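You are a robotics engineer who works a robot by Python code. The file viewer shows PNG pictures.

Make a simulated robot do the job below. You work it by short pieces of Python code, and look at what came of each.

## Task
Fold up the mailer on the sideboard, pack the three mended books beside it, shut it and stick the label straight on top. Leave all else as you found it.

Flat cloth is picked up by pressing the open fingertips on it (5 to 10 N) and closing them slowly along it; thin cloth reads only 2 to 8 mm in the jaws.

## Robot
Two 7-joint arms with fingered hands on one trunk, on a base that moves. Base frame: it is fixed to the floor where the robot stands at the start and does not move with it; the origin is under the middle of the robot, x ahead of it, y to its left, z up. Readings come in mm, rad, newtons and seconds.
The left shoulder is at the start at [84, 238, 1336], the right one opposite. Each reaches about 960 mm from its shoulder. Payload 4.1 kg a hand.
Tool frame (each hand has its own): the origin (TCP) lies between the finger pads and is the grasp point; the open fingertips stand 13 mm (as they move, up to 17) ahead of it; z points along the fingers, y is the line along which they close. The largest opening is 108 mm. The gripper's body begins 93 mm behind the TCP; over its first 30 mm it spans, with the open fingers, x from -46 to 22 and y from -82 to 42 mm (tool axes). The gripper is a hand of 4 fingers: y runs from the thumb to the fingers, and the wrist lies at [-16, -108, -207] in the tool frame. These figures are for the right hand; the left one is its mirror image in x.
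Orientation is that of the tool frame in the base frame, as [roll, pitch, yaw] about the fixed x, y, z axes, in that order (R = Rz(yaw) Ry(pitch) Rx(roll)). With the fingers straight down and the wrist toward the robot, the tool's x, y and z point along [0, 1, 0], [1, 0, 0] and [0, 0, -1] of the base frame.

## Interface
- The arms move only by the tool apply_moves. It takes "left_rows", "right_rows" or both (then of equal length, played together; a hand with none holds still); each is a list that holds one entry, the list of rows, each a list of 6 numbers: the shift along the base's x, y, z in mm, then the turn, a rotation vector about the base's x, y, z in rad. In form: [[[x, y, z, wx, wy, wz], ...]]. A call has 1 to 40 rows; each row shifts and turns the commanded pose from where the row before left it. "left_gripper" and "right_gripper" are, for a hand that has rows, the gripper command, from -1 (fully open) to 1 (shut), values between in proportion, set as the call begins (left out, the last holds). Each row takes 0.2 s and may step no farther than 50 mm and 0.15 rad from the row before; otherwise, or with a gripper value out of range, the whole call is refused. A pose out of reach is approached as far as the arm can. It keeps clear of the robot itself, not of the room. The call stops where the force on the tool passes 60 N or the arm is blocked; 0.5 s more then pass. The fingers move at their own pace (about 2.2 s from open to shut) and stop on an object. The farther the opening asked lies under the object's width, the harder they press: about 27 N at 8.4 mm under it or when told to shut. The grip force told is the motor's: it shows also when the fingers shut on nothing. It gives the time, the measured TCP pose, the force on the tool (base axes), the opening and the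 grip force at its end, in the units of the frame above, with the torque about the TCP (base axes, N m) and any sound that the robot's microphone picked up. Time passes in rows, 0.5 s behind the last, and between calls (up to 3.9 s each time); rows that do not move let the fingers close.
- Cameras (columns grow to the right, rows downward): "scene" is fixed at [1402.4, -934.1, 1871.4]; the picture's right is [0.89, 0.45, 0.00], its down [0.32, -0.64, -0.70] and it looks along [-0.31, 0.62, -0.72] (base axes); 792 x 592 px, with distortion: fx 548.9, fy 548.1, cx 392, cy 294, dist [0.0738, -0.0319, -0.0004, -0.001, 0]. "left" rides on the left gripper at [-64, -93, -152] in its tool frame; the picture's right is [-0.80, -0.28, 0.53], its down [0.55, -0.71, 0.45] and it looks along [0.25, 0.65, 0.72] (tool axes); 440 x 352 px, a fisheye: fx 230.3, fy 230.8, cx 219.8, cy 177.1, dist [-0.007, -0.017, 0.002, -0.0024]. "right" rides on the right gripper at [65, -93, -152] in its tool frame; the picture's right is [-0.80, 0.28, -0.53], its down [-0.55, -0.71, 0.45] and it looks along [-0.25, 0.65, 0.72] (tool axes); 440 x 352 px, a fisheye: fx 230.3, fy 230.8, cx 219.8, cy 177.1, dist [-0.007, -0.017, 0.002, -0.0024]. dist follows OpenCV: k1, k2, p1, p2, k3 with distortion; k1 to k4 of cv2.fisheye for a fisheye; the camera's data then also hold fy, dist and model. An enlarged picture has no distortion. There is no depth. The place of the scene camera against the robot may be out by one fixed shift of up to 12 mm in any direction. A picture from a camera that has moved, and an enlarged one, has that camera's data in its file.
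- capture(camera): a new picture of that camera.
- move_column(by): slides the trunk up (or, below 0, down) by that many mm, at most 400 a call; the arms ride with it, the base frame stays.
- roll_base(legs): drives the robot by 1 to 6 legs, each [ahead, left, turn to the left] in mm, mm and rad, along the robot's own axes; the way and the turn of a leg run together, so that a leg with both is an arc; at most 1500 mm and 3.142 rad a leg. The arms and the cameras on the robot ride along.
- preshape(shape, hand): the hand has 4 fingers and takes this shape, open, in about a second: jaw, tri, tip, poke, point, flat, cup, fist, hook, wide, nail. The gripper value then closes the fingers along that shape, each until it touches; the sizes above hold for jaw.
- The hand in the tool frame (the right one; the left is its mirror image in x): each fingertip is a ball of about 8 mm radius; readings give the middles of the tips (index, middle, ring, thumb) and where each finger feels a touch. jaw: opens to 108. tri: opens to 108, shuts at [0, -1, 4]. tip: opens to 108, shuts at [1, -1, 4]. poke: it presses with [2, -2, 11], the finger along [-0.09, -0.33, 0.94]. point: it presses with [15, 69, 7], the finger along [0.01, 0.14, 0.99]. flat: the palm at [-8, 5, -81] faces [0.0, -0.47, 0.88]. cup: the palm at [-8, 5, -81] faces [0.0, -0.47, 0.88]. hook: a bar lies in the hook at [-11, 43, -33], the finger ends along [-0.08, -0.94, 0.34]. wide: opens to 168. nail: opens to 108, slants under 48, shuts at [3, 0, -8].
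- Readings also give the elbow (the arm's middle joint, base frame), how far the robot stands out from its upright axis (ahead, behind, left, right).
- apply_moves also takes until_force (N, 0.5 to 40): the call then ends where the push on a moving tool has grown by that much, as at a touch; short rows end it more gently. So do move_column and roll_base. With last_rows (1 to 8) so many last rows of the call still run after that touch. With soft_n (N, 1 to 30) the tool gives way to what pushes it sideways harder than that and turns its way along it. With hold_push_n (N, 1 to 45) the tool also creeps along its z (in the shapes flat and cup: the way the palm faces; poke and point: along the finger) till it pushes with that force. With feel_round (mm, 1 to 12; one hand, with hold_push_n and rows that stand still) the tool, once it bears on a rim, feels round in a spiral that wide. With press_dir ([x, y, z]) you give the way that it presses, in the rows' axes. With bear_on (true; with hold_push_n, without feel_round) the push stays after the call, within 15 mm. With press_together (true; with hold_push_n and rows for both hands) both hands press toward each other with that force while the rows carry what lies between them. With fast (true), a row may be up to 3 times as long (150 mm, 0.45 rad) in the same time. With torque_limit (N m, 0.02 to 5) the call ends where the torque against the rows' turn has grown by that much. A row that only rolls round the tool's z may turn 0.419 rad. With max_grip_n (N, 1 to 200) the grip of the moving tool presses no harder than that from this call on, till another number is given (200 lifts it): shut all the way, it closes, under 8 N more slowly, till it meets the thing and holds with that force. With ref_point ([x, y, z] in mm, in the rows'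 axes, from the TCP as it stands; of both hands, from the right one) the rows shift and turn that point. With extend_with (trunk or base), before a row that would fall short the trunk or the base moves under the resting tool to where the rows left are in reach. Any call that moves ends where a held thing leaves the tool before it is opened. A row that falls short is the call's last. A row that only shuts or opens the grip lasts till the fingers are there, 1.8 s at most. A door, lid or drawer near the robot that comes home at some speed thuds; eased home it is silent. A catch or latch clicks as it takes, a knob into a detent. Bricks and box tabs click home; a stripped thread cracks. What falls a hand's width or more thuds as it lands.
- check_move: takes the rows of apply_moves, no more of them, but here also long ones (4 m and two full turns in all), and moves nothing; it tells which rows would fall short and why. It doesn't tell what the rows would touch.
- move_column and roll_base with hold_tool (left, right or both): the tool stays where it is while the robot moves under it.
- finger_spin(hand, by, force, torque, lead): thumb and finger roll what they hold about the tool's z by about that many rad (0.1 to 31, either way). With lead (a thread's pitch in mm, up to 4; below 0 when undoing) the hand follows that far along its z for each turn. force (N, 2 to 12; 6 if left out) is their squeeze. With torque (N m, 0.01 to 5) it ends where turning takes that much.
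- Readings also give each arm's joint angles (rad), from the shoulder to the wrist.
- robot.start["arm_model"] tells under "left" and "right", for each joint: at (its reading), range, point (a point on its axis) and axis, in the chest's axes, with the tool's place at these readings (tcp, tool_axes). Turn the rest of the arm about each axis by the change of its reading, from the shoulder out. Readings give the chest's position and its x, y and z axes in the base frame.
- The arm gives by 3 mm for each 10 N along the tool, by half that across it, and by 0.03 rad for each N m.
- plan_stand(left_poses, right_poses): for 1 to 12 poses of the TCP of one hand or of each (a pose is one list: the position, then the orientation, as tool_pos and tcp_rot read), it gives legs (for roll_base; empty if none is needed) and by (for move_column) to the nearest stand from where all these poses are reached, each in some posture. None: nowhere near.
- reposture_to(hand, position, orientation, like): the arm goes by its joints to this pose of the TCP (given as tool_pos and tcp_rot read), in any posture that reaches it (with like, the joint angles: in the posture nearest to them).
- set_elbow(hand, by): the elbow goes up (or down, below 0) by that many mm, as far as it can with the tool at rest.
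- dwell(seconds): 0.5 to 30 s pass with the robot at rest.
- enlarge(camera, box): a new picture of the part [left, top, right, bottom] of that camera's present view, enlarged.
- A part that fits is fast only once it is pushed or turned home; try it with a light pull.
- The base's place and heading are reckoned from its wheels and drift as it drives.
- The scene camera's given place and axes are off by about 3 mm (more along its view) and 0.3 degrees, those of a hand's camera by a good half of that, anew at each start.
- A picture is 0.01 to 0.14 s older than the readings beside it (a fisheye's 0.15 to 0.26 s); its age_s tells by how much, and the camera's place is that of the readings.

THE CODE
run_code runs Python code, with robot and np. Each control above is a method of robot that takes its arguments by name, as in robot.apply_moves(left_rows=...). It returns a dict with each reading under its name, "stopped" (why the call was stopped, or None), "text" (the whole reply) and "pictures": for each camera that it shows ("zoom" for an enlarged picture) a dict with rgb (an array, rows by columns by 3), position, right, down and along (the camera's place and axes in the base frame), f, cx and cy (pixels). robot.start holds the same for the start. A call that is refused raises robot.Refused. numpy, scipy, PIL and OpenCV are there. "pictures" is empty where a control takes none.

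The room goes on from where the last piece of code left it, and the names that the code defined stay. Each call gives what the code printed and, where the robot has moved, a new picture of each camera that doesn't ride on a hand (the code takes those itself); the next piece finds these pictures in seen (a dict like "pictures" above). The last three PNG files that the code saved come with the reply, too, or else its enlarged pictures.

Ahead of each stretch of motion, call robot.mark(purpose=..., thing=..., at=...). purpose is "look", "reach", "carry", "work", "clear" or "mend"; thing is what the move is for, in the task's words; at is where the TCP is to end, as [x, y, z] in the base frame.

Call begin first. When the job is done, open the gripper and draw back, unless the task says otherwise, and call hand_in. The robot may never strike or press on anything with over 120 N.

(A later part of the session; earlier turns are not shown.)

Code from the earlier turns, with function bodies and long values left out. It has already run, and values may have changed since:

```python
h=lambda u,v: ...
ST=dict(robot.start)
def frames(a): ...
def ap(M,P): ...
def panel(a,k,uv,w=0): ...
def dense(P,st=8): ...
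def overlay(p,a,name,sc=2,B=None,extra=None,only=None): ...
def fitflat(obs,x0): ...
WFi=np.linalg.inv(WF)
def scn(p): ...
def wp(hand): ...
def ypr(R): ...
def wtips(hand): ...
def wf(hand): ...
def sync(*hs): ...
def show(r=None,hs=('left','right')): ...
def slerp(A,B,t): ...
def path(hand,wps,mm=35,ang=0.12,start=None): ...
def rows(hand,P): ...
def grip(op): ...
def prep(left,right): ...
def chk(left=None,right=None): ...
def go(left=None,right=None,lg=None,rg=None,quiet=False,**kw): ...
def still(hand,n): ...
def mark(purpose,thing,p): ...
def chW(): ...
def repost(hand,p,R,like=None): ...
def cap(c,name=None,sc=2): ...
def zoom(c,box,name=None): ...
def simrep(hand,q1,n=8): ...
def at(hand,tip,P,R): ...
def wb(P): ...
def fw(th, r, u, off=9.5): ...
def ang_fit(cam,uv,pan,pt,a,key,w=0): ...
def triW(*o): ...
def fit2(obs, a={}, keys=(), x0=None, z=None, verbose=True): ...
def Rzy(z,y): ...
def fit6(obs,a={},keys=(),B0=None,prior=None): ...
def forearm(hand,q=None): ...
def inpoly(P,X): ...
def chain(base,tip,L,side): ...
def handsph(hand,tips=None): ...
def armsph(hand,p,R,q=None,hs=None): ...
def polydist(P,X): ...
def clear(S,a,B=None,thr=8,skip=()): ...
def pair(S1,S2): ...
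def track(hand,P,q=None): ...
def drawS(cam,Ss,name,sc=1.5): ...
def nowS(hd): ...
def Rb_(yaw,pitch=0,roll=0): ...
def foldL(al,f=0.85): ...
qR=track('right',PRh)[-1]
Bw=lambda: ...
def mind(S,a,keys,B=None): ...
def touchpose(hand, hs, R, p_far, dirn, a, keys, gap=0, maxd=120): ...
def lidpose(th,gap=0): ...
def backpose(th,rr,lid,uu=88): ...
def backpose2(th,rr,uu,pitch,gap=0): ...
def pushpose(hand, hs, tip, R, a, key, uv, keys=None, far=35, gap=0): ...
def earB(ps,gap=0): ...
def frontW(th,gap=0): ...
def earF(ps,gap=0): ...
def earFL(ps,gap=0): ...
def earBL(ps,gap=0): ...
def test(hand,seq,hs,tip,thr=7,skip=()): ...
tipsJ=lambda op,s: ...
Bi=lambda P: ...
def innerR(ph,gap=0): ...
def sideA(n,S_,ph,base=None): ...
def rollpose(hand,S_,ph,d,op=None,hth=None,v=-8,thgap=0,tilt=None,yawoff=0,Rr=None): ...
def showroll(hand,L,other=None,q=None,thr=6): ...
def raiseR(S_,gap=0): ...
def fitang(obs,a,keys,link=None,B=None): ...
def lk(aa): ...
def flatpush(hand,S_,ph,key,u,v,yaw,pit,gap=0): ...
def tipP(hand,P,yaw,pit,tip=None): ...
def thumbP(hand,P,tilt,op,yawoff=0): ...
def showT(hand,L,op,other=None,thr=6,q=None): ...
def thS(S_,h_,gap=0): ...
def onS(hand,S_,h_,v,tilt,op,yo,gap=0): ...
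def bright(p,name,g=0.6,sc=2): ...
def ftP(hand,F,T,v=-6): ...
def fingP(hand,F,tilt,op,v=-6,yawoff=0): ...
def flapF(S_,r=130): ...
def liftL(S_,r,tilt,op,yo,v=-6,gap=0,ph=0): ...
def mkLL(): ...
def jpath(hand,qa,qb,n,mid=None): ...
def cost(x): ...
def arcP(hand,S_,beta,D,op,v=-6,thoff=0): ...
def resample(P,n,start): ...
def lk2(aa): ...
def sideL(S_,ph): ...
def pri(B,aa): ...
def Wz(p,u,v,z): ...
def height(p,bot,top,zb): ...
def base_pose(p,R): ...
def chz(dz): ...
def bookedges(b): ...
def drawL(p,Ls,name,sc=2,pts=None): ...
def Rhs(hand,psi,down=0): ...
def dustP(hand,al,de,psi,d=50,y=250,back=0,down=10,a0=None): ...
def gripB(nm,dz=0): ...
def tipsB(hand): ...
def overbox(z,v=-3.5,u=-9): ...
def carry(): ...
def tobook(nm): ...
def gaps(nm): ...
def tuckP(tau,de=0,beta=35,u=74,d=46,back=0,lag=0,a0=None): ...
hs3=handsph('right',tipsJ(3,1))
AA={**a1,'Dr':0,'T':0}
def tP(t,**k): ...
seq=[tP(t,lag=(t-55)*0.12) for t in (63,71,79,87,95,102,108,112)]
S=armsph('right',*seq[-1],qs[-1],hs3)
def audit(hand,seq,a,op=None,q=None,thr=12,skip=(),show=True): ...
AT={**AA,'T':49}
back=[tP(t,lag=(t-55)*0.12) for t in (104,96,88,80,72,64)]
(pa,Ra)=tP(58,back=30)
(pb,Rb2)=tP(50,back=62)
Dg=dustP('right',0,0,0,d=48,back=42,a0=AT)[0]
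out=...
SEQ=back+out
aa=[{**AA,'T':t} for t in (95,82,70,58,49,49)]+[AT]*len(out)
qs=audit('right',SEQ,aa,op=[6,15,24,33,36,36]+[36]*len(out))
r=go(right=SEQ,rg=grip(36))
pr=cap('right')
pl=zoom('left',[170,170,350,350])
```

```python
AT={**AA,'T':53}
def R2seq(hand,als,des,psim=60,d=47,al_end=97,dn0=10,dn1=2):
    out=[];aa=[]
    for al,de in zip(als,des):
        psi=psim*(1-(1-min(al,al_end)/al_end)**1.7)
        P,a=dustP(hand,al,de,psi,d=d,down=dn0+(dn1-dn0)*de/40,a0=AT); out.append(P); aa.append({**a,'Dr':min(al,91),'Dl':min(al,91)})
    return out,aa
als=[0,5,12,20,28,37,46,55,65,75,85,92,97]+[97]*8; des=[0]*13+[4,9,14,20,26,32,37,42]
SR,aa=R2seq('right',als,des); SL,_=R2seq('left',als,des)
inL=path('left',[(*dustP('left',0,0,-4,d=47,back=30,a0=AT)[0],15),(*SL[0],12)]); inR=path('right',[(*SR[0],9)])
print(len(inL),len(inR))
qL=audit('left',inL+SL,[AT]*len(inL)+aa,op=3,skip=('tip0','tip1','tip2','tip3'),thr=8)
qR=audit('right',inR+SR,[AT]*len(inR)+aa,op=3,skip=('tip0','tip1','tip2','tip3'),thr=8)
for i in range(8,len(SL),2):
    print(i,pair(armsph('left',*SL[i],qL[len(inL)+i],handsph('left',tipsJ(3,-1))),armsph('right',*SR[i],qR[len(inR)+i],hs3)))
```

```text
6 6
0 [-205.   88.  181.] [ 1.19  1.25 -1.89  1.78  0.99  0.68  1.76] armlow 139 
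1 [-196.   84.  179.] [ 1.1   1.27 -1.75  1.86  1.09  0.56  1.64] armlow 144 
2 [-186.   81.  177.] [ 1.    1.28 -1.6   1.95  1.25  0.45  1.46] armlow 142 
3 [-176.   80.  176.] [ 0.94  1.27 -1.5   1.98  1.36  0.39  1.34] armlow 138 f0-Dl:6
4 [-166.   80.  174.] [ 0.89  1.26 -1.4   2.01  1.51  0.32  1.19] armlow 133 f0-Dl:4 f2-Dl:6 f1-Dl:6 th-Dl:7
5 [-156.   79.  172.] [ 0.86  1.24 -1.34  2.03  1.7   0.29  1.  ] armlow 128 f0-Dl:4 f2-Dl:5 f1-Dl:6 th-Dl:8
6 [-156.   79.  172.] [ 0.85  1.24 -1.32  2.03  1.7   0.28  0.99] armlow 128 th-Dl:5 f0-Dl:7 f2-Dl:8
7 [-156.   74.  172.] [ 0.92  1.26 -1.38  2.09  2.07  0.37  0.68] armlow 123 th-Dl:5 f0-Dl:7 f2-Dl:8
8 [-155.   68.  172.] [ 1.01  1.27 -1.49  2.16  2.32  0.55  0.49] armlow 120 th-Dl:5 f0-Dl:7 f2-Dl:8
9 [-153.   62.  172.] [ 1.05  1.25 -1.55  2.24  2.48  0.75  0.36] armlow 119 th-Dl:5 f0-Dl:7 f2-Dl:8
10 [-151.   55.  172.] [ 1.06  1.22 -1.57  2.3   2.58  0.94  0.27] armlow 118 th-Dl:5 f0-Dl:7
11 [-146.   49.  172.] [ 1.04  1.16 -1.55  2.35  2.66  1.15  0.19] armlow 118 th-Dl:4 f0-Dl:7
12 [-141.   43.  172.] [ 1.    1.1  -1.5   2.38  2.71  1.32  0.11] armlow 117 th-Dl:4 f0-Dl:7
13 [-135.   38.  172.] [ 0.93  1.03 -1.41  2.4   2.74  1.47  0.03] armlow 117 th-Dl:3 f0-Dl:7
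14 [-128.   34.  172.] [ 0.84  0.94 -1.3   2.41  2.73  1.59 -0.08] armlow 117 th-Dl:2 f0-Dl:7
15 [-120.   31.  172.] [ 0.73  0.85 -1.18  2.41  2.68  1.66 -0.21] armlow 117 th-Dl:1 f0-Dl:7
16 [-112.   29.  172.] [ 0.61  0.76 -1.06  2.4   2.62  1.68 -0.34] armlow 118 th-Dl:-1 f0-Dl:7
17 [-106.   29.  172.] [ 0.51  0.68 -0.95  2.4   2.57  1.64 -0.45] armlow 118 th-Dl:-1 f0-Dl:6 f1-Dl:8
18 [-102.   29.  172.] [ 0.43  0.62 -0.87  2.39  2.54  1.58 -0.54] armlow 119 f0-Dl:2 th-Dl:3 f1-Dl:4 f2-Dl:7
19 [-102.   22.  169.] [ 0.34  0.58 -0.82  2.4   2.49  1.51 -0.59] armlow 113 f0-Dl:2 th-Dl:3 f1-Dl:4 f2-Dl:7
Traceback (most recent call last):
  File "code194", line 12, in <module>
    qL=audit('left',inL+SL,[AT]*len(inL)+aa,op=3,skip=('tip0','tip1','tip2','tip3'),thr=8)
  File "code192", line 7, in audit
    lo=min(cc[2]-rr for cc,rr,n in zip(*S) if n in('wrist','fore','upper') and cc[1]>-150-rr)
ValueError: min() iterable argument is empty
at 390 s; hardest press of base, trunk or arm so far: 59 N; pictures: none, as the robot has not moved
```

```python
def audit(hand,seq,a,op=None,q=None,thr=12,skip=(),show=True,every=1):
    s=1 if hand=='right' else -1
    qs=track(hand,seq,q); LO=[]
    for i,((p_,R_),q_) in enumerate(zip(seq,qs)):
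        aa=a[i] if isinstance(a,list) else a; o=op[i] if isinstance(op,(list,np.ndarray)) else op
        S=armsph(hand,p_,R_,q_,handsph(hand,None if o is None else tipsJ(o,s))); c=clear(S,aa,thr=thr,skip=skip)
        lo=min([np.hypot(max(cc[2],0),max(-150-cc[1],0))-rr for cc,rr,n in zip(*S) if n in('wrist','fore','upper')]); LO.append(lo)
        if show and (i%every==0 or i==len(seq)-1): print(i,Bi(p_).round(),q_,'arm-table %.0f'%lo,c)
    print(hand,'least arm-table',round(min(LO)))
    return qs
TIPS=('tip0','tip1','tip2','tip3')
qL=audit('left',inL+SL,[AT]*len(inL)+aa,op=3,skip=TIPS,thr=8,every=2)
qR=audit('right',inR+SR,[AT]*len(inR)+aa,op=3,skip=TIPS,thr=8,every=2)
for i in range(8,len(SL),2):
    print(i,pair(armsph('left',*SL[i],qL[len(inL)+i],handsph('left',tipsJ(3,-1))),armsph('right',*SR[i],qR[len(inR)+i],hs3)))
_=chk(left=inL+SL,right=inR+SR)
print(ST['left_joint angles'],ST['right_joint angles'])
```

```text
0 [-205.   88.  181.] [ 1.19  1.25 -1.89  1.78  0.99  0.68  1.76] arm-table 139 
2 [-186.   81.  177.] [ 1.    1.28 -1.6   1.95  1.25  0.45  1.46] arm-table 142 
4 [-166.   80.  174.] [ 0.89  1.26 -1.4   2.01  1.51  0.32  1.19] arm-table 133 f0-Dl:4 f2-Dl:6 f1-Dl:6 th-Dl:7
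6 [-156.   79.  172.] [ 0.85  1.24 -1.32  2.03  1.7   0.28  0.99] arm-table 128 th-Dl:5 f0-Dl:7 f2-Dl:8
8 [-155.   68.  172.] [ 1.01  1.27 -1.49  2.16  2.32  0.55  0.49] arm-table 120 th-Dl:5 f0-Dl:7 f2-Dl:8
10 [-151.   55.  172.] [ 1.06  1.22 -1.57  2.3   2.58  0.94  0.27] arm-table 118 th-Dl:5 f0-Dl:7
12 [-141.   43.  172.] [ 1.    1.1  -1.5   2.38  2.71  1.32  0.11] arm-table 118 th-Dl:4 f0-Dl:7
14 [-128.   34.  172.] [ 0.84  0.94 -1.3   2.41  2.73  1.59 -0.08] arm-table 121 th-Dl:2 f0-Dl:7
16 [-112.   29.  172.] [ 0.61  0.76 -1.06  2.4   2.62  1.68 -0.34] arm-table 123 th-Dl:-1 f0-Dl:7
18 [-102.   29.  172.] [ 0.43  0.62 -0.87  2.39  2.54  1.58 -0.54] arm-table 113 f0-Dl:2 th-Dl:3 f1-Dl:4 f2-Dl:7
20 [-102.   14.  164.] [ 0.27  0.55 -0.79  2.4   2.43  1.45 -0.62] arm-table 114 f0-Dl:2 th-Dl:3 f1-Dl:4 f2-Dl:6
22 [-102.   -2.  150.] [ 0.14  0.49 -0.76  2.4   2.33  1.33 -0.62] arm-table 101 f0-Dl:2 th-Dl:3 f1-Dl:3 f2-Dl:6
24 [-102.  -17.  132.] [ 0.04  0.46 -0.76  2.37  2.21  1.22 -0.56] arm-table 86 f0-Dl:2 th-Dl:3 f1-Dl:3 f2-Dl:5
26 [-102.  -26.  115.] [-0.03  0.44 -0.77  2.33  2.12  1.14 -0.49] arm-table 74 f0-Dl:2 f1-Dl:3 th-Dl:3 f2-Dl:5 f2-Sl:5 f2-Rl:5
left least arm-table 74
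0 [195.  79. 182.] [ 0.52  1.17 -0.99  1.82  0.4   0.28  2.15] arm-table 123 
2 [180.  79. 178.] [ 0.53  1.15 -1.01  1.86  0.5   0.23  2.04] arm-table 123 
4 [164.  79. 174.] [ 0.54  1.13 -1.01  1.88  0.58  0.19  1.94] arm-table 124 th-Dr:5 f0-Dr:7
6 [156.  79. 172.] [ 0.54  1.12 -1.01  1.9   0.65  0.16  1.87] arm-table 125 th-Dr:5 f0-Dr:7 f2-Dr:8
8 [155.  68. 172.] [ 0.21  0.85 -0.56  2.06  0.56 -0.24  1.73] arm-table 125 th-Dr:5 f0-Dr:7 f2-Dr:8
10 [151.  55. 172.] [ 0.03  0.5  -0.37  2.17  0.23 -0.55  1.73] arm-table 113 th-Dr:5 f0-Dr:7
12 [141.  43. 172.] [-0.06  0.18 -0.35  2.22 -0.13 -0.69  1.73] arm-table 119 th-Dr:4 f0-Dr:7
14 [128.  34. 172.] [-0.13 -0.04 -0.38  2.19 -0.48 -0.7   1.8 ] arm-table 123 th-Dr:2 f0-Dr:7
16 [112.  29. 172.] [-0.16 -0.14 -0.44  2.13 -0.79 -0.7   1.98] arm-table 120 th-Dr:-1 f0-Dr:7
18 [102.  29. 172.] [-0.14 -0.11 -0.49  2.1  -0.9  -0.75  2.12] arm-table 115 f0-Dr:2 th-Dr:3 f1-Dr:4 f2-Dr:7
20 [102.  14. 164.] [-0.19 -0.08 -0.51  2.09 -0.98 -0.69  2.23] arm-table 105 f0-Dr:2 th-Dr:3 f1-Dr:4 f2-Dr:6
22 [102.  -2. 150.] [-0.27 -0.09 -0.5   2.06 -1.09 -0.57  2.35] arm-table 89 f0-Dr:2 th-Dr:3 f1-Dr:3 f2-Dr:6
24 [102. -17. 132.] [-0.36 -0.15 -0.43  2.01 -1.27 -0.39  2.53] arm-table 73 f0-Dr:2 th-Dr:3 f1-Dr:3 f2-Dr:5
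26 [102. -26. 115.] [-0.38 -0.09 -0.41  1.95 -1.53 -0.35  2.87] arm-table 61 f0-Dr:2 f1-Dr:3 th-Dr:3 f2-Dr:5 f2-Rr:5 f2-Sr:5
right least arm-table 61
8 wrist/fore:197
10 wrist/fore:104
12 wrist/fore:70
14 wrist/fore:73
16 wrist/fore:77
18 wrist/fore:85
20 wrist/fore:102
check 27 rows: every row is in reach
left fingertips at the last pose, as now bent (base frame): [[572.0, -274.0, 1136.0], [571.0, -274.0, 1118.0], [568.0, -277.0, 1101.0], [605.0, -313.0, 1126.0]]
right fingertips at the last pose, as now bent (base frame): [[806.0, -350.0, 1135.0], [807.0, -351.0, 1117.0], [808.0, -355.0, 1099.0], [757.0, -362.0, 1125.0]]
[1.278, 1.232, -2.026, 1.702, 0.935, 0.808, 1.84] [0.504, 1.183, -0.974, 1.817, 0.33, 0.293, 2.22]
at 390 s; hardest press of base, trunk or arm so far: 59 N; pictures: scene
```

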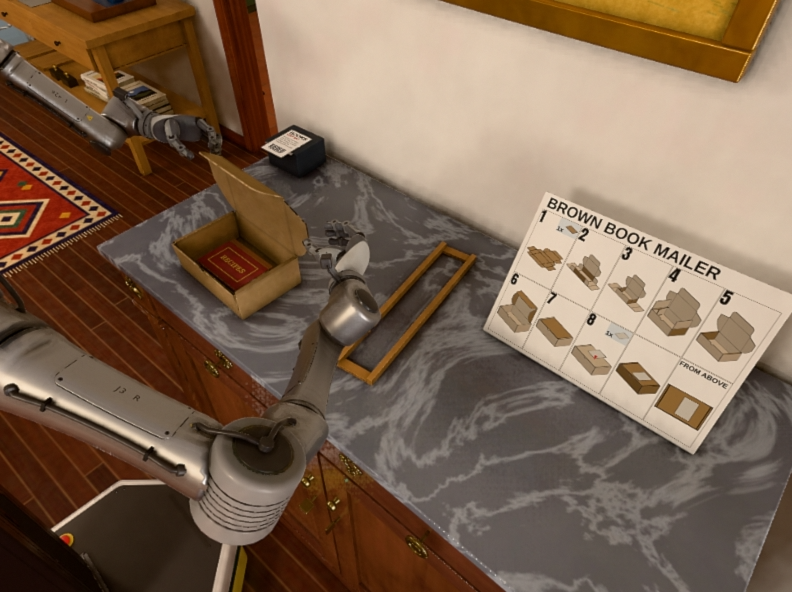

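```python
mark('reach','dust flaps of the mailer',SR[0][0])
r=go(left=inL,right=inR,lg=grip(24),rg=grip(24))
r=go(left=still('left',2),right=still('right',2),lg=1,rg=1,max_grip_n=10)
pr=cap('right'); overlay(pr,AT,'a.png',2,extra=tipsB('right'),only=('lid','T','Dl','Dr','B','F','Rl','Rr'))
pl=cap('left');overlay(pl,AT,'b.png',2,only=('lid','T','Dr','Dl','B','Sl','F'),extra=tipsB('left'))
```

```text
t 391.6 stopped: None ["left joints allow a turn about the tool's z of: [6.283, -3.142]", "right joints allow a turn about the tool's z of: [1.047, -6.283]", 'hardest press of base, trunk or arm so far: 59 N']
  L [-122.3   90.3  173.1] ypr [  2.1  -1.1 -80.3] err [-2.6 -0.8  0.5] F [ 0.4  0.9 -0.1] open 23.2 g 0.0 q [ 1.12  1.26 -1.7   2.05  1.7   0.49  1.08] elb [-518. -217.  409.]
  R [193.2  94.8 170.7] ypr [-1.6 -2.6 79.9] err [ 0.  -1.1 -1.9] F [-0.2  0.2  0.2] open 24.5 g 0.0 q [ 0.49  1.08 -0.95  1.85  0.31  0.17  2.18] elb [ 587. -292.  259.]
t 393.7 stopped: None ['left_mean force: [0.11, 0.36, 0.06]', 'left_touch: [[-8.2, 0.6, 3.6], [11.0, 0.3, 4.5], [27.6, 1.0, 0.9], [-1.8, -2.9, 3.2]]', 'right_mean force: [0.2, 0.32, -0.14]', 'right_touch: [[8.4, -2.4, 4.7], [-10.6, -1.0, 3.3], [-27.7, -0.4, 1.2], [0.0, -4.8, 3.2]]', "left joints allow a turn about the tool's z of: [6.283, -3.142]", "right joints allow a turn about the tool's z of: [1.047, -6.283]", 'hardest press of base, trunk or arm so far: 59 N']
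  L [-122.7   90.9  172.2] ypr [  1.5  -0.5 -80.2] err [-3.  -0.2 -0.4] F [-0.   0.4  0.3] open 0.0 g 10.2 q [ 1.12  1.26 -1.7   2.04  1.7   0.49  1.08] elb [-518. -217.  409.]
  R [193.4  95.4 170.6] ypr [-0.8 -1.8 79.8] err [ 0.2 -0.5 -2. ] F [0.5 1.1 0.2] open 0.0 g 9.5 q [ 0.49  1.08 -0.95  1.85  0.31  0.17  2.18] elb [ 587. -292.  259.]
at 394 s; hardest press of base, trunk or arm so far: 59 N; pictures: scene, a.png, b.png
```

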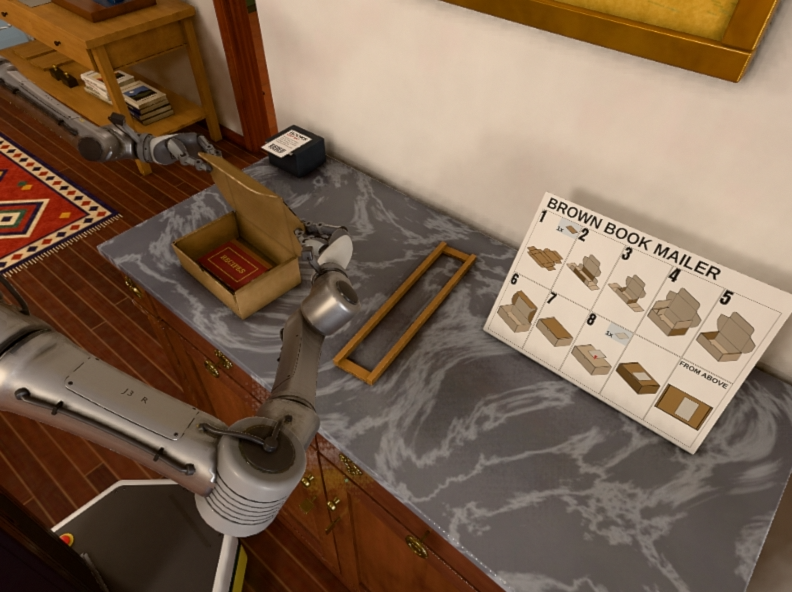

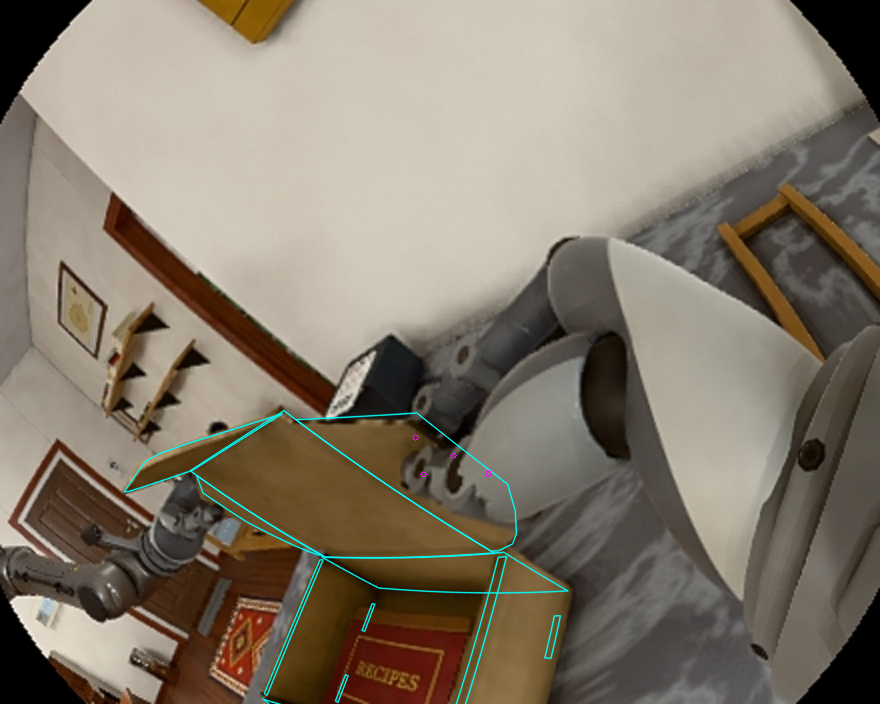

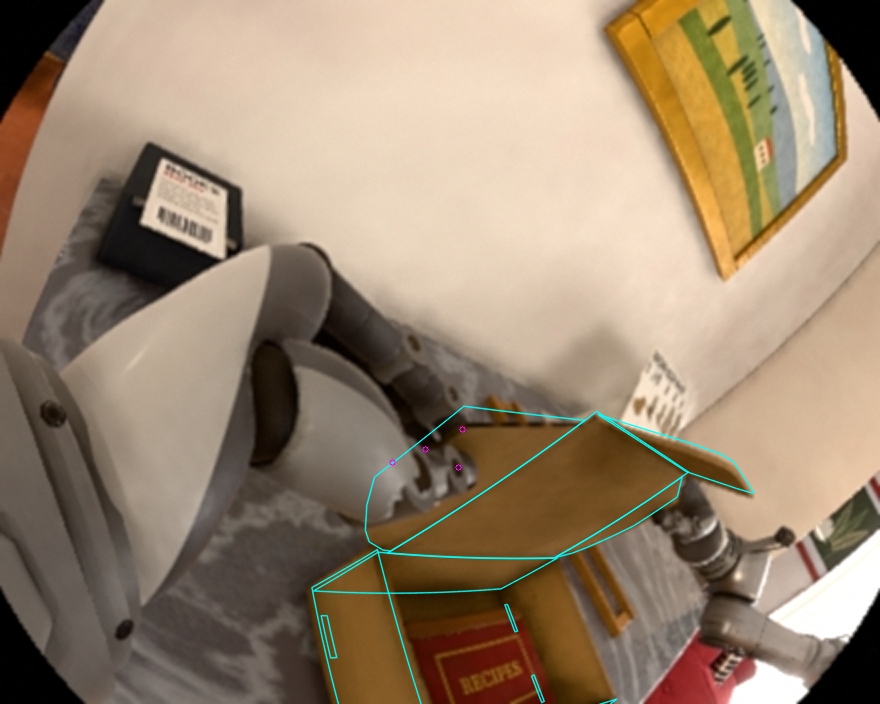

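```python
SR,aa=R2seq('right',als,des,psim=62); SL,_=R2seq('left',als,des,psim=62,d=48)
mark('work','dust flaps of the mailer',SR[12][0])
r=go(left=SL[1:9],right=SR[1:9])
a_={**AT,'Dr':60,'Dl':60}
pr=cap('right'); overlay(pr,a_,'a.png',2,extra=tipsB('right'),only=('lid','T','Dl','Dr','B','F','Rl','Rr'))
pl=cap('left');overlay(pl,a_,'b.png',2,only=('lid','T','Dr','Dl','B','Sl','F'),extra=tipsB('left'))
```

```text
t 395.8 stopped: None ['left_touch: [[-9.2, 2.6, 5.2], [10.8, 1.0, 5.3], [27.8, -1.0, 0.1], [-0.7, -2.3, 2.4]]', 'right_touch: [[9.9, -0.3, 6.0], [-9.4, -1.3, 4.9], [-28.1, -1.4, 0.5], [1.1, -3.3, 2.8]]', "left joints allow a turn about the tool's z of: [4.189, 0.0]", "right joints allow a turn about the tool's z of: [1.047, -0.524]", 'hardest press of base, trunk or arm so far: 59 N']
  L [-95.6  41.5 173.2] ypr [ 52.9   0.7 -79.5] err [-4.8 -3.7  0.4] F [-3.9 -2.6  5.5] open 1.2 g 9.8 q [ 1.09  0.93 -1.58  2.42  2.8   1.76  0.12] elb [-435. -144.  341.]
  R [167.2  48.7 172.9] ypr [-53.   -1.2  79.8] err [ 1.8 -1.5  0.1] F [ 5.5 -1.3  1.7] open 0.0 g 10.2 q [-0.06  0.19 -0.52  2.17 -0.68 -0.81  2.2 ] elb [ 330. -448.   33.]
at 396 s; hardest press of base, trunk or arm so far: 59 N; pictures: scene, a.png, b.png
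```

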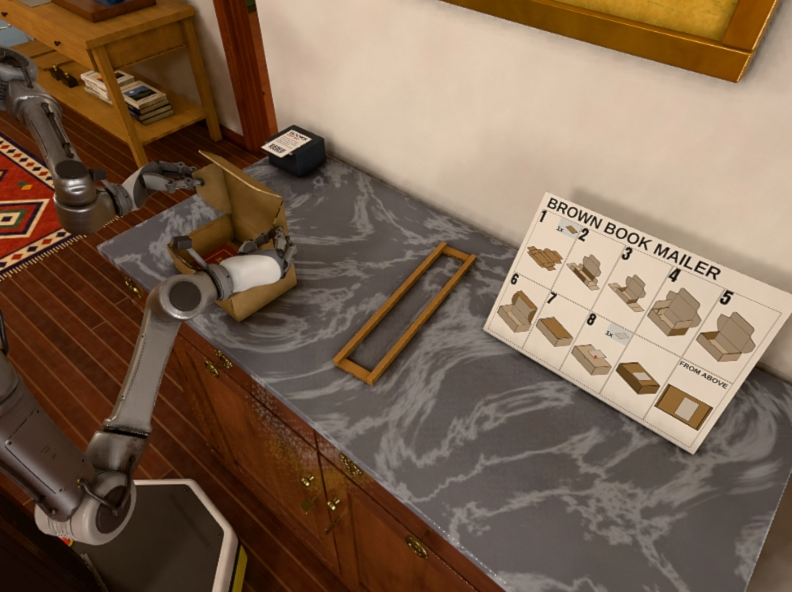

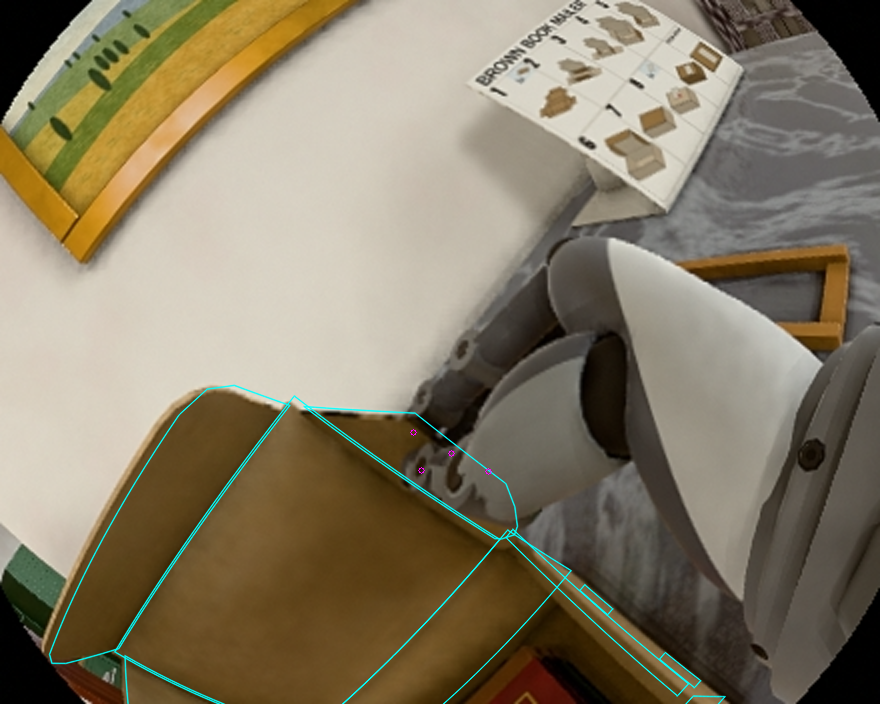

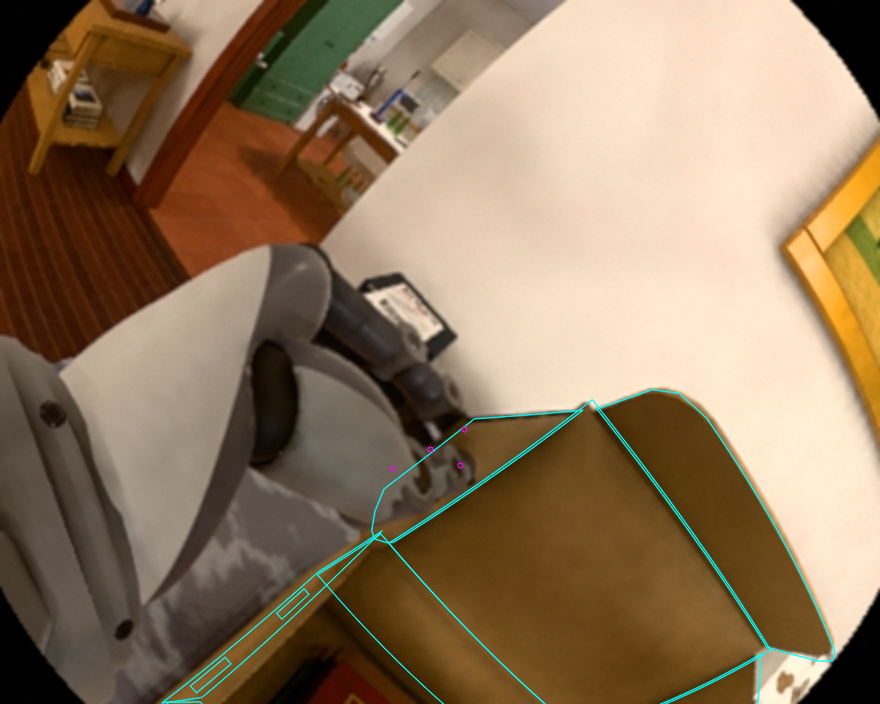

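```python
ps=zoom('scene',[155,135,325,335]); overlay(ps,a_,'a.png',1,only=('lid','T','Dr','Dl','B','Sr','F','Sl'))
zr=zoom('right',[130,185,400,352]); overlay(zr,a_,'b.png',2,only=('lid','T','Dl','Dr','B','F','Rl','Rr'))
zl=zoom('left',[60,185,330,352]); overlay(zl,a_,'c.png',2,only=('lid','T','Dl','Dr','B','F','Rl','Rr'))
print(ps['rgb'].shape,zr['rgb'].shape)
```

```text
(588, 792, 3) (440, 440, 3)
at 396 s; hardest press of base, trunk or arm so far: 59 N; pictures: a.png, b.png, c.png
```

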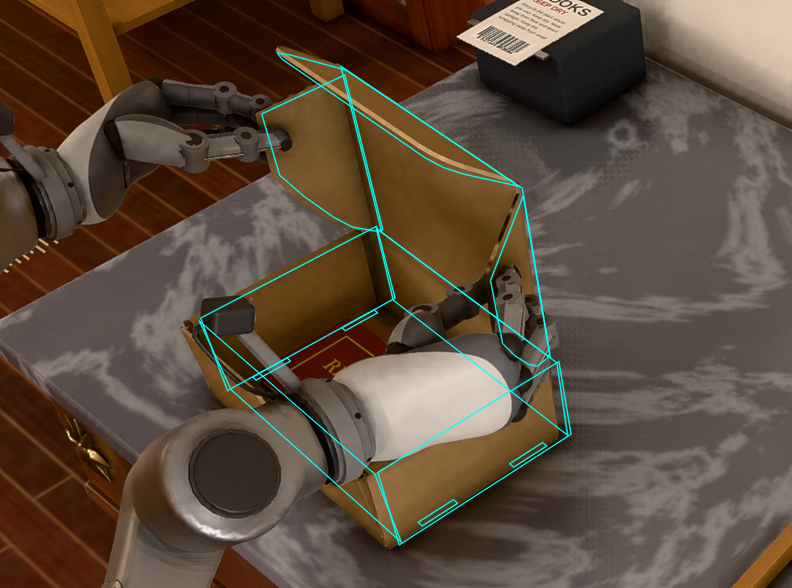

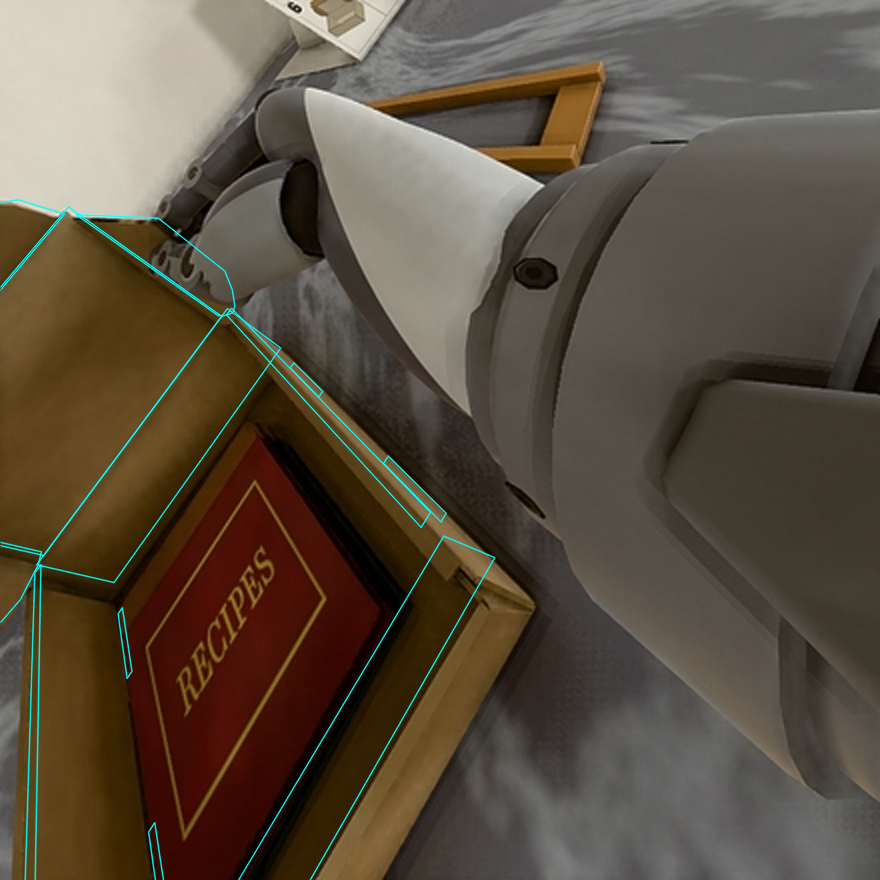

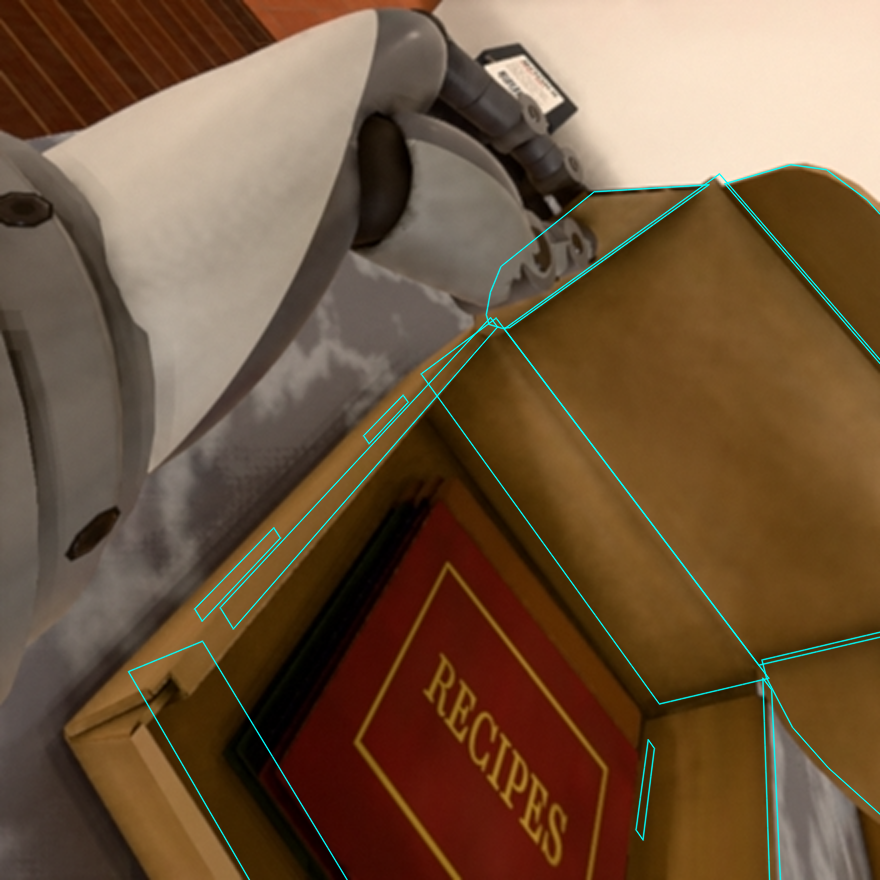

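```python
obs=[(zr,*h(535,604),'base',(117,-78.5),-3),(zr,*h(478,604),'F',(113.5,-150),0),(zr,*h(116,602),'base',(-107,75.5),0),(zr,*h(72,217),'lid',(106,296),0),(zr,*h(160,222),'Dr',(170,271),0),
     (zl,*h(143,727),'F',(-113.5,-150),0),(zl,*h(65,733),'base',(-117,-78.5),-3),(zl,*h(643,717),'base',(107,75.5),0),(zl,*h(716,183),'lid',(-106,296),0),(zl,*h(594,194),'Dl',(-170,271),0),
     (ps,389,547,'base',(117,-78.5),-3),(ps,183,326,'F',(-113.5,-150),-1.5),(ps,258,113,'Dl',(-170,271),0)]
B1,a1=fit2(obs,a_,('lid','Dl','Dr','F'))
overlay(zr,a1,'a.png',2,B=B1,only=('lid','T','Dl','Dr','B','F','Rl','Rr'));overlay(zl,a1,'b.png',2,B=B1,only=('lid','T','Dl','Dr','B','F','Rl','Rr'))
def pinchloc(hand,B,a):
    k='Dr' if hand=='right' else 'Dl'; p,R=wp(hand); t=np.array(ST[hand+'_fingertips'])[3]
    return ap(np.linalg.inv(WFi@B@frames(a)[k]),p+R@t)
print(pinchloc('left',B1,a1),pinchloc('right',B1,a1))
```

```text
pose [35.89  2.33  1.17] {'lid': np.float64(-2.8), 'Dl': np.float64(63.2), 'Dr': np.float64(59.1), 'F': np.float64(84.7)} res mm [ 7.6  9.8  5.   1.6  3.6  9.7 10.1  3.2  5.3  0.7  6.9  5.4  4.7]
[-153.86  248.93    4.16] [153.08 248.08   7.39]
at 396 s; hardest press of base, trunk or arm so far: 59 N; pictures: a.png, b.png
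```

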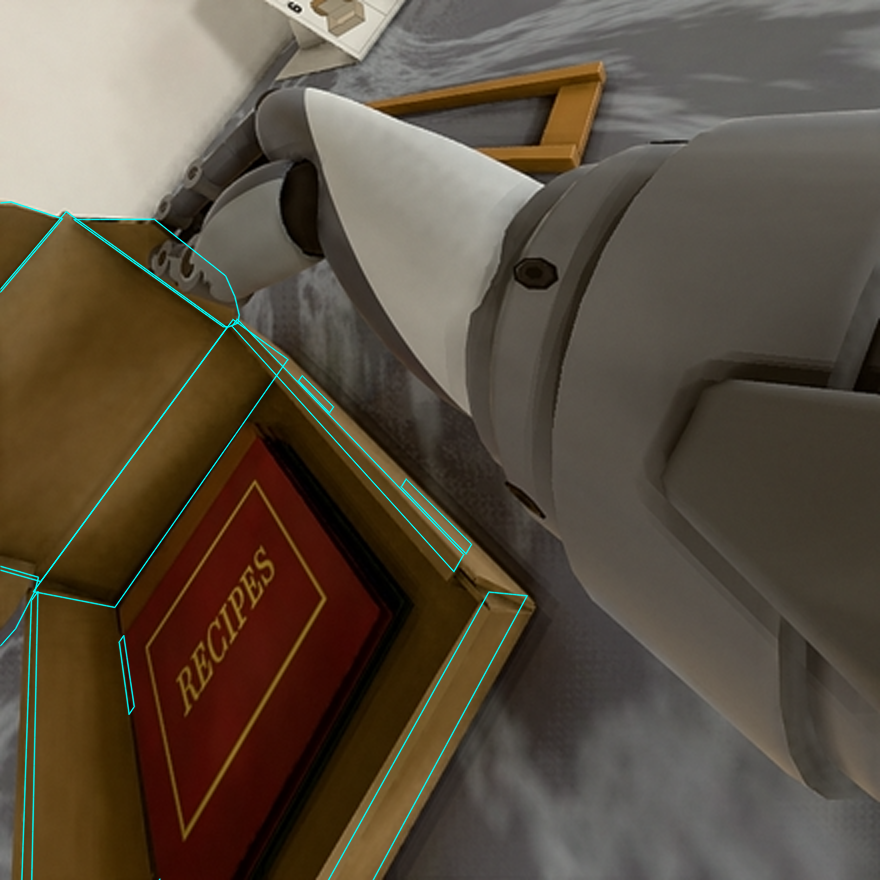

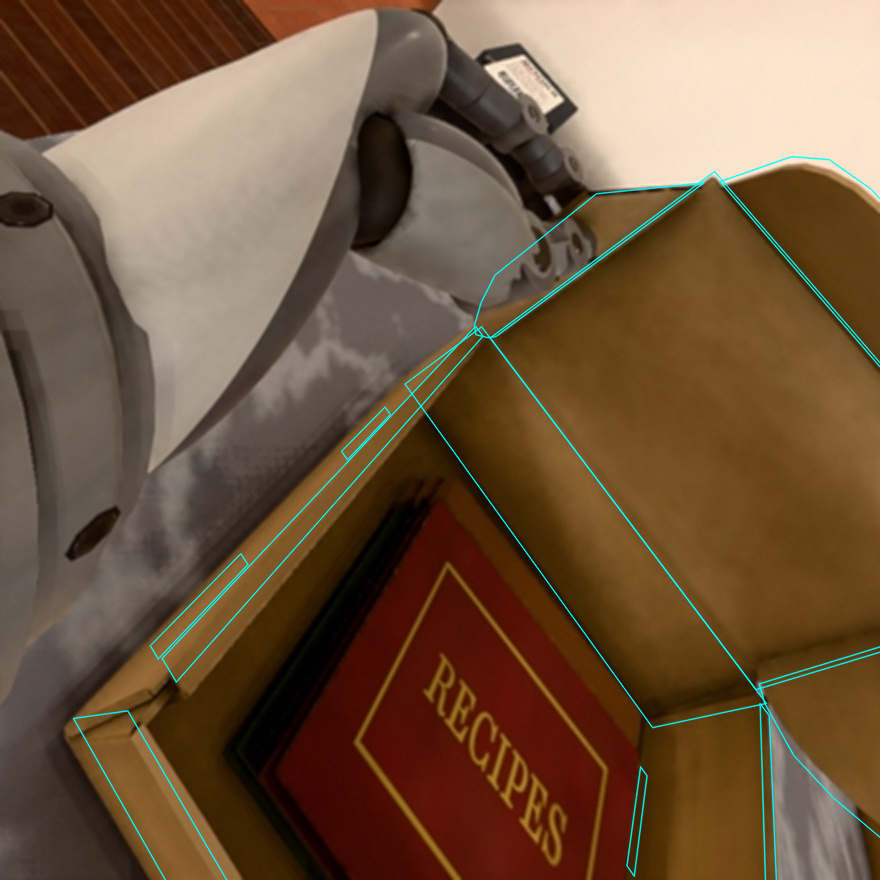

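```python
za=zoom('right',[295,300,385,352]); bright(za,'a.png',1.3,2)
zb=zoom('left',[55,290,145,352]); bright(zb,'b.png',1.2,2)
zc=zoom('scene',[165,225,305,330]); bright(zc,'c.png',1.3,1.5)
```

```text
at 396 s; hardest press of base, trunk or arm so far: 59 N; pictures: a.png, b.png, c.png
```

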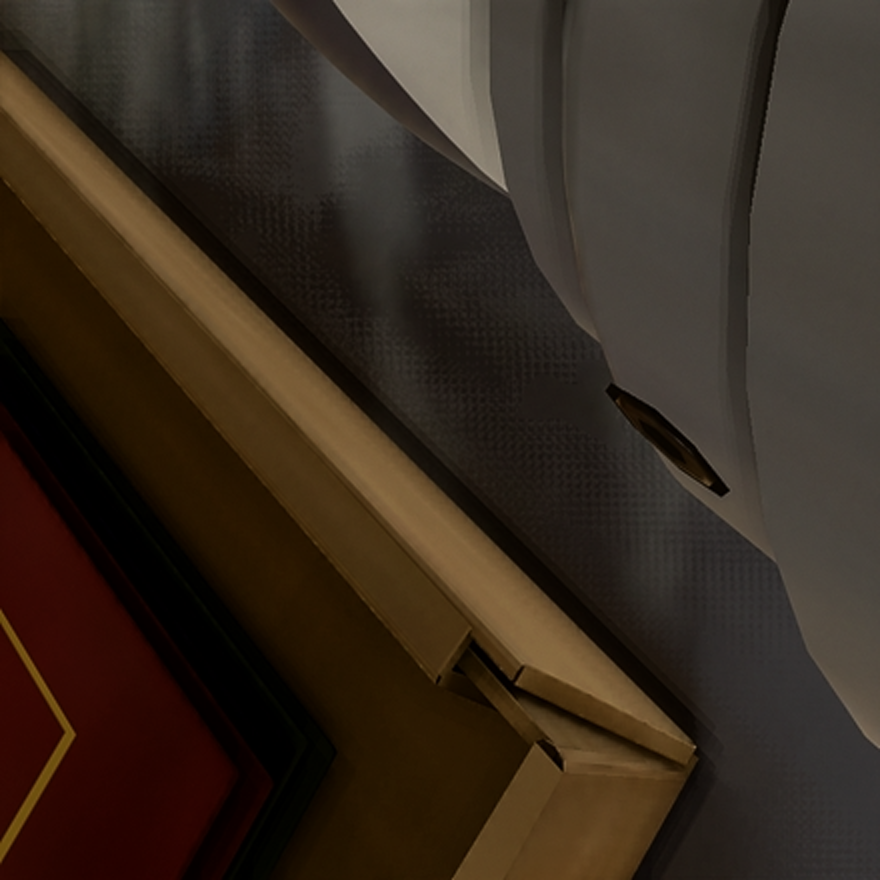

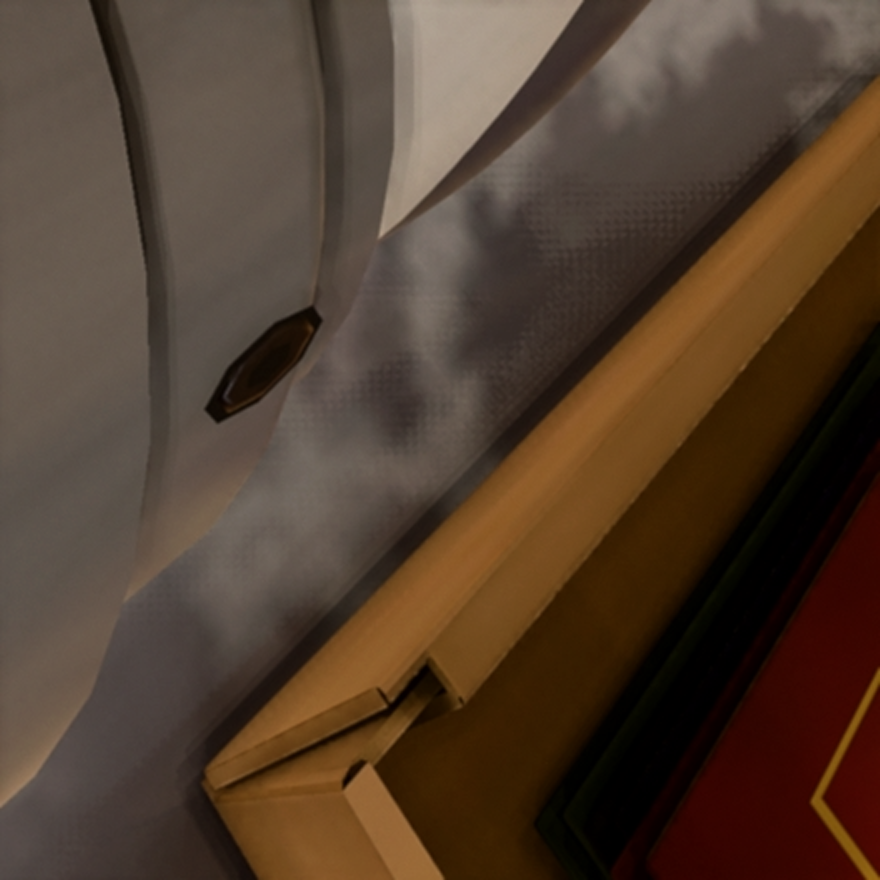

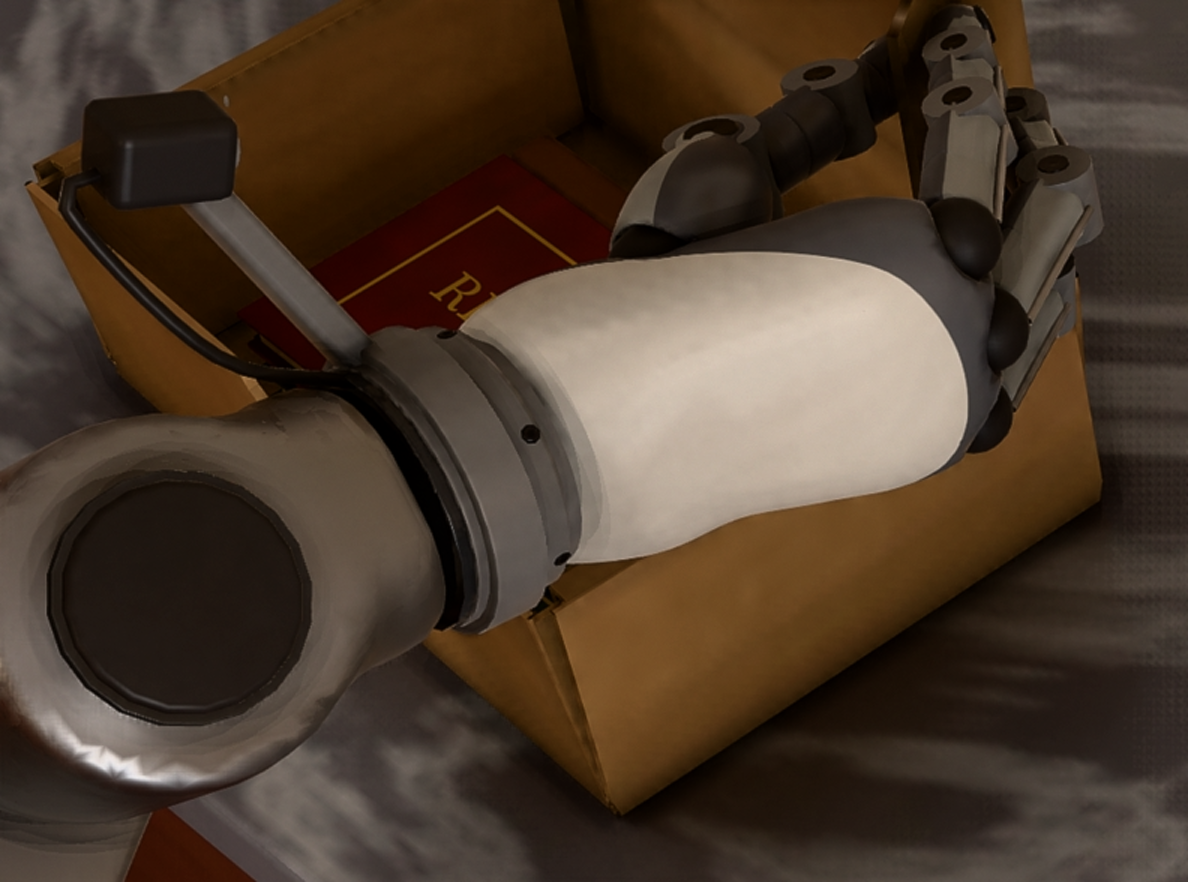

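```python
obs=[(za,*h(697,760),'base',(116.5,-78),-2.5),(za,*h(537,742),'F',(112,-150),0),(za,*h(563,772),'F',(112,-150),-3),(za,*h(437,683),'Rr',(196.5,-74),-3),(za,*h(470,635),'Rr',(190,-74),-3),
     (zb,*h(207,780),'base',(-116.5,-78),-2.5),(zb,*h(369,762),'F',(-112,-150),0),(zb,*h(342,790),'F',(-112,-150),-3),(zb,*h(461,706),'Rl',(-196.5,-74),-3),(zb,*h(428,660),'Rl',(-190,-74),-3),
     (zr,*h(116,602),'base',(-107,75.5),0),(zr,*h(72,217),'lid',(106,296),0),(zr,*h(160,222),'Dr',(170,271),0),(zr,*h(30,588),'Rl',(-193,74),-3),
     (zl,*h(643,717),'base',(107,75.5),0),(zl,*h(716,183),'lid',(-106,296),0),(zl,*h(594,194),'Dl',(-170,271),0),(zl,*h(760,684),'lid',(106,151),0),
     (zc,620/1.5,815/1.5,'base',(116.5,-78),-2.5),(zc,1101/1.5,497/1.5,'base',(116.5,78),-2.5),(zc,27/1.5,183/1.5,'F',(-112,-150),-3),(ps,258,113,'Dl',(-170,271),0)]
B6,a6=fit6(obs,a_,('lid','Dl','Dr','F','B'))
B1,a1=fit2(obs,a_,('lid','Dl','Dr','F','B'))
overlay(zr,a6,'a.png',2,B=B6,only=('lid','T','Dl','Dr','B','F','Rl','Rr'));overlay(zl,a6,'b.png',2,B=B6,only=('lid','T','Dl','Dr','B','F','Rl','Rr'))
print(pinchloc('left',B6,a6),pinchloc('right',B6,a6))
```

```text
pose [36.06  0.95  2.62 -0.27  0.53  1.03] {'lid': np.float64(2.9), 'Dl': np.float64(61.6), 'Dr': np.float64(60.7), 'F': np.float64(85.6), 'B': np.float64(85.6)} res [8.2 5.2 5.5 6.8 7.2 8.5 4.3 3.6 5.9 6.8 2.6 3.2 1.2 8.3 4.8 2.3 1.7 1.3 6.1 4.2 4.  4.7]
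pose [36.46  1.56  0.99] {'lid': np.float64(1.3), 'Dl': np.float64(62.1), 'Dr': np.float64(59.6), 'F': np.float64(85.8), 'B': np.float64(86.0)} res mm [9.1 5.1 5.3 6.6 6.8 8.5 5.8 5.4 7.  7.5 5.8 2.  2.5 8.1 4.4 4.5 0.3 1.8 6.  4.5 4.1 3.3]
[-154.54  247.68    3.86] [151.95 249.11   7.45]
at 396 s; hardest press of base, trunk or arm so far: 59 N; pictures: a.png, b.png
```

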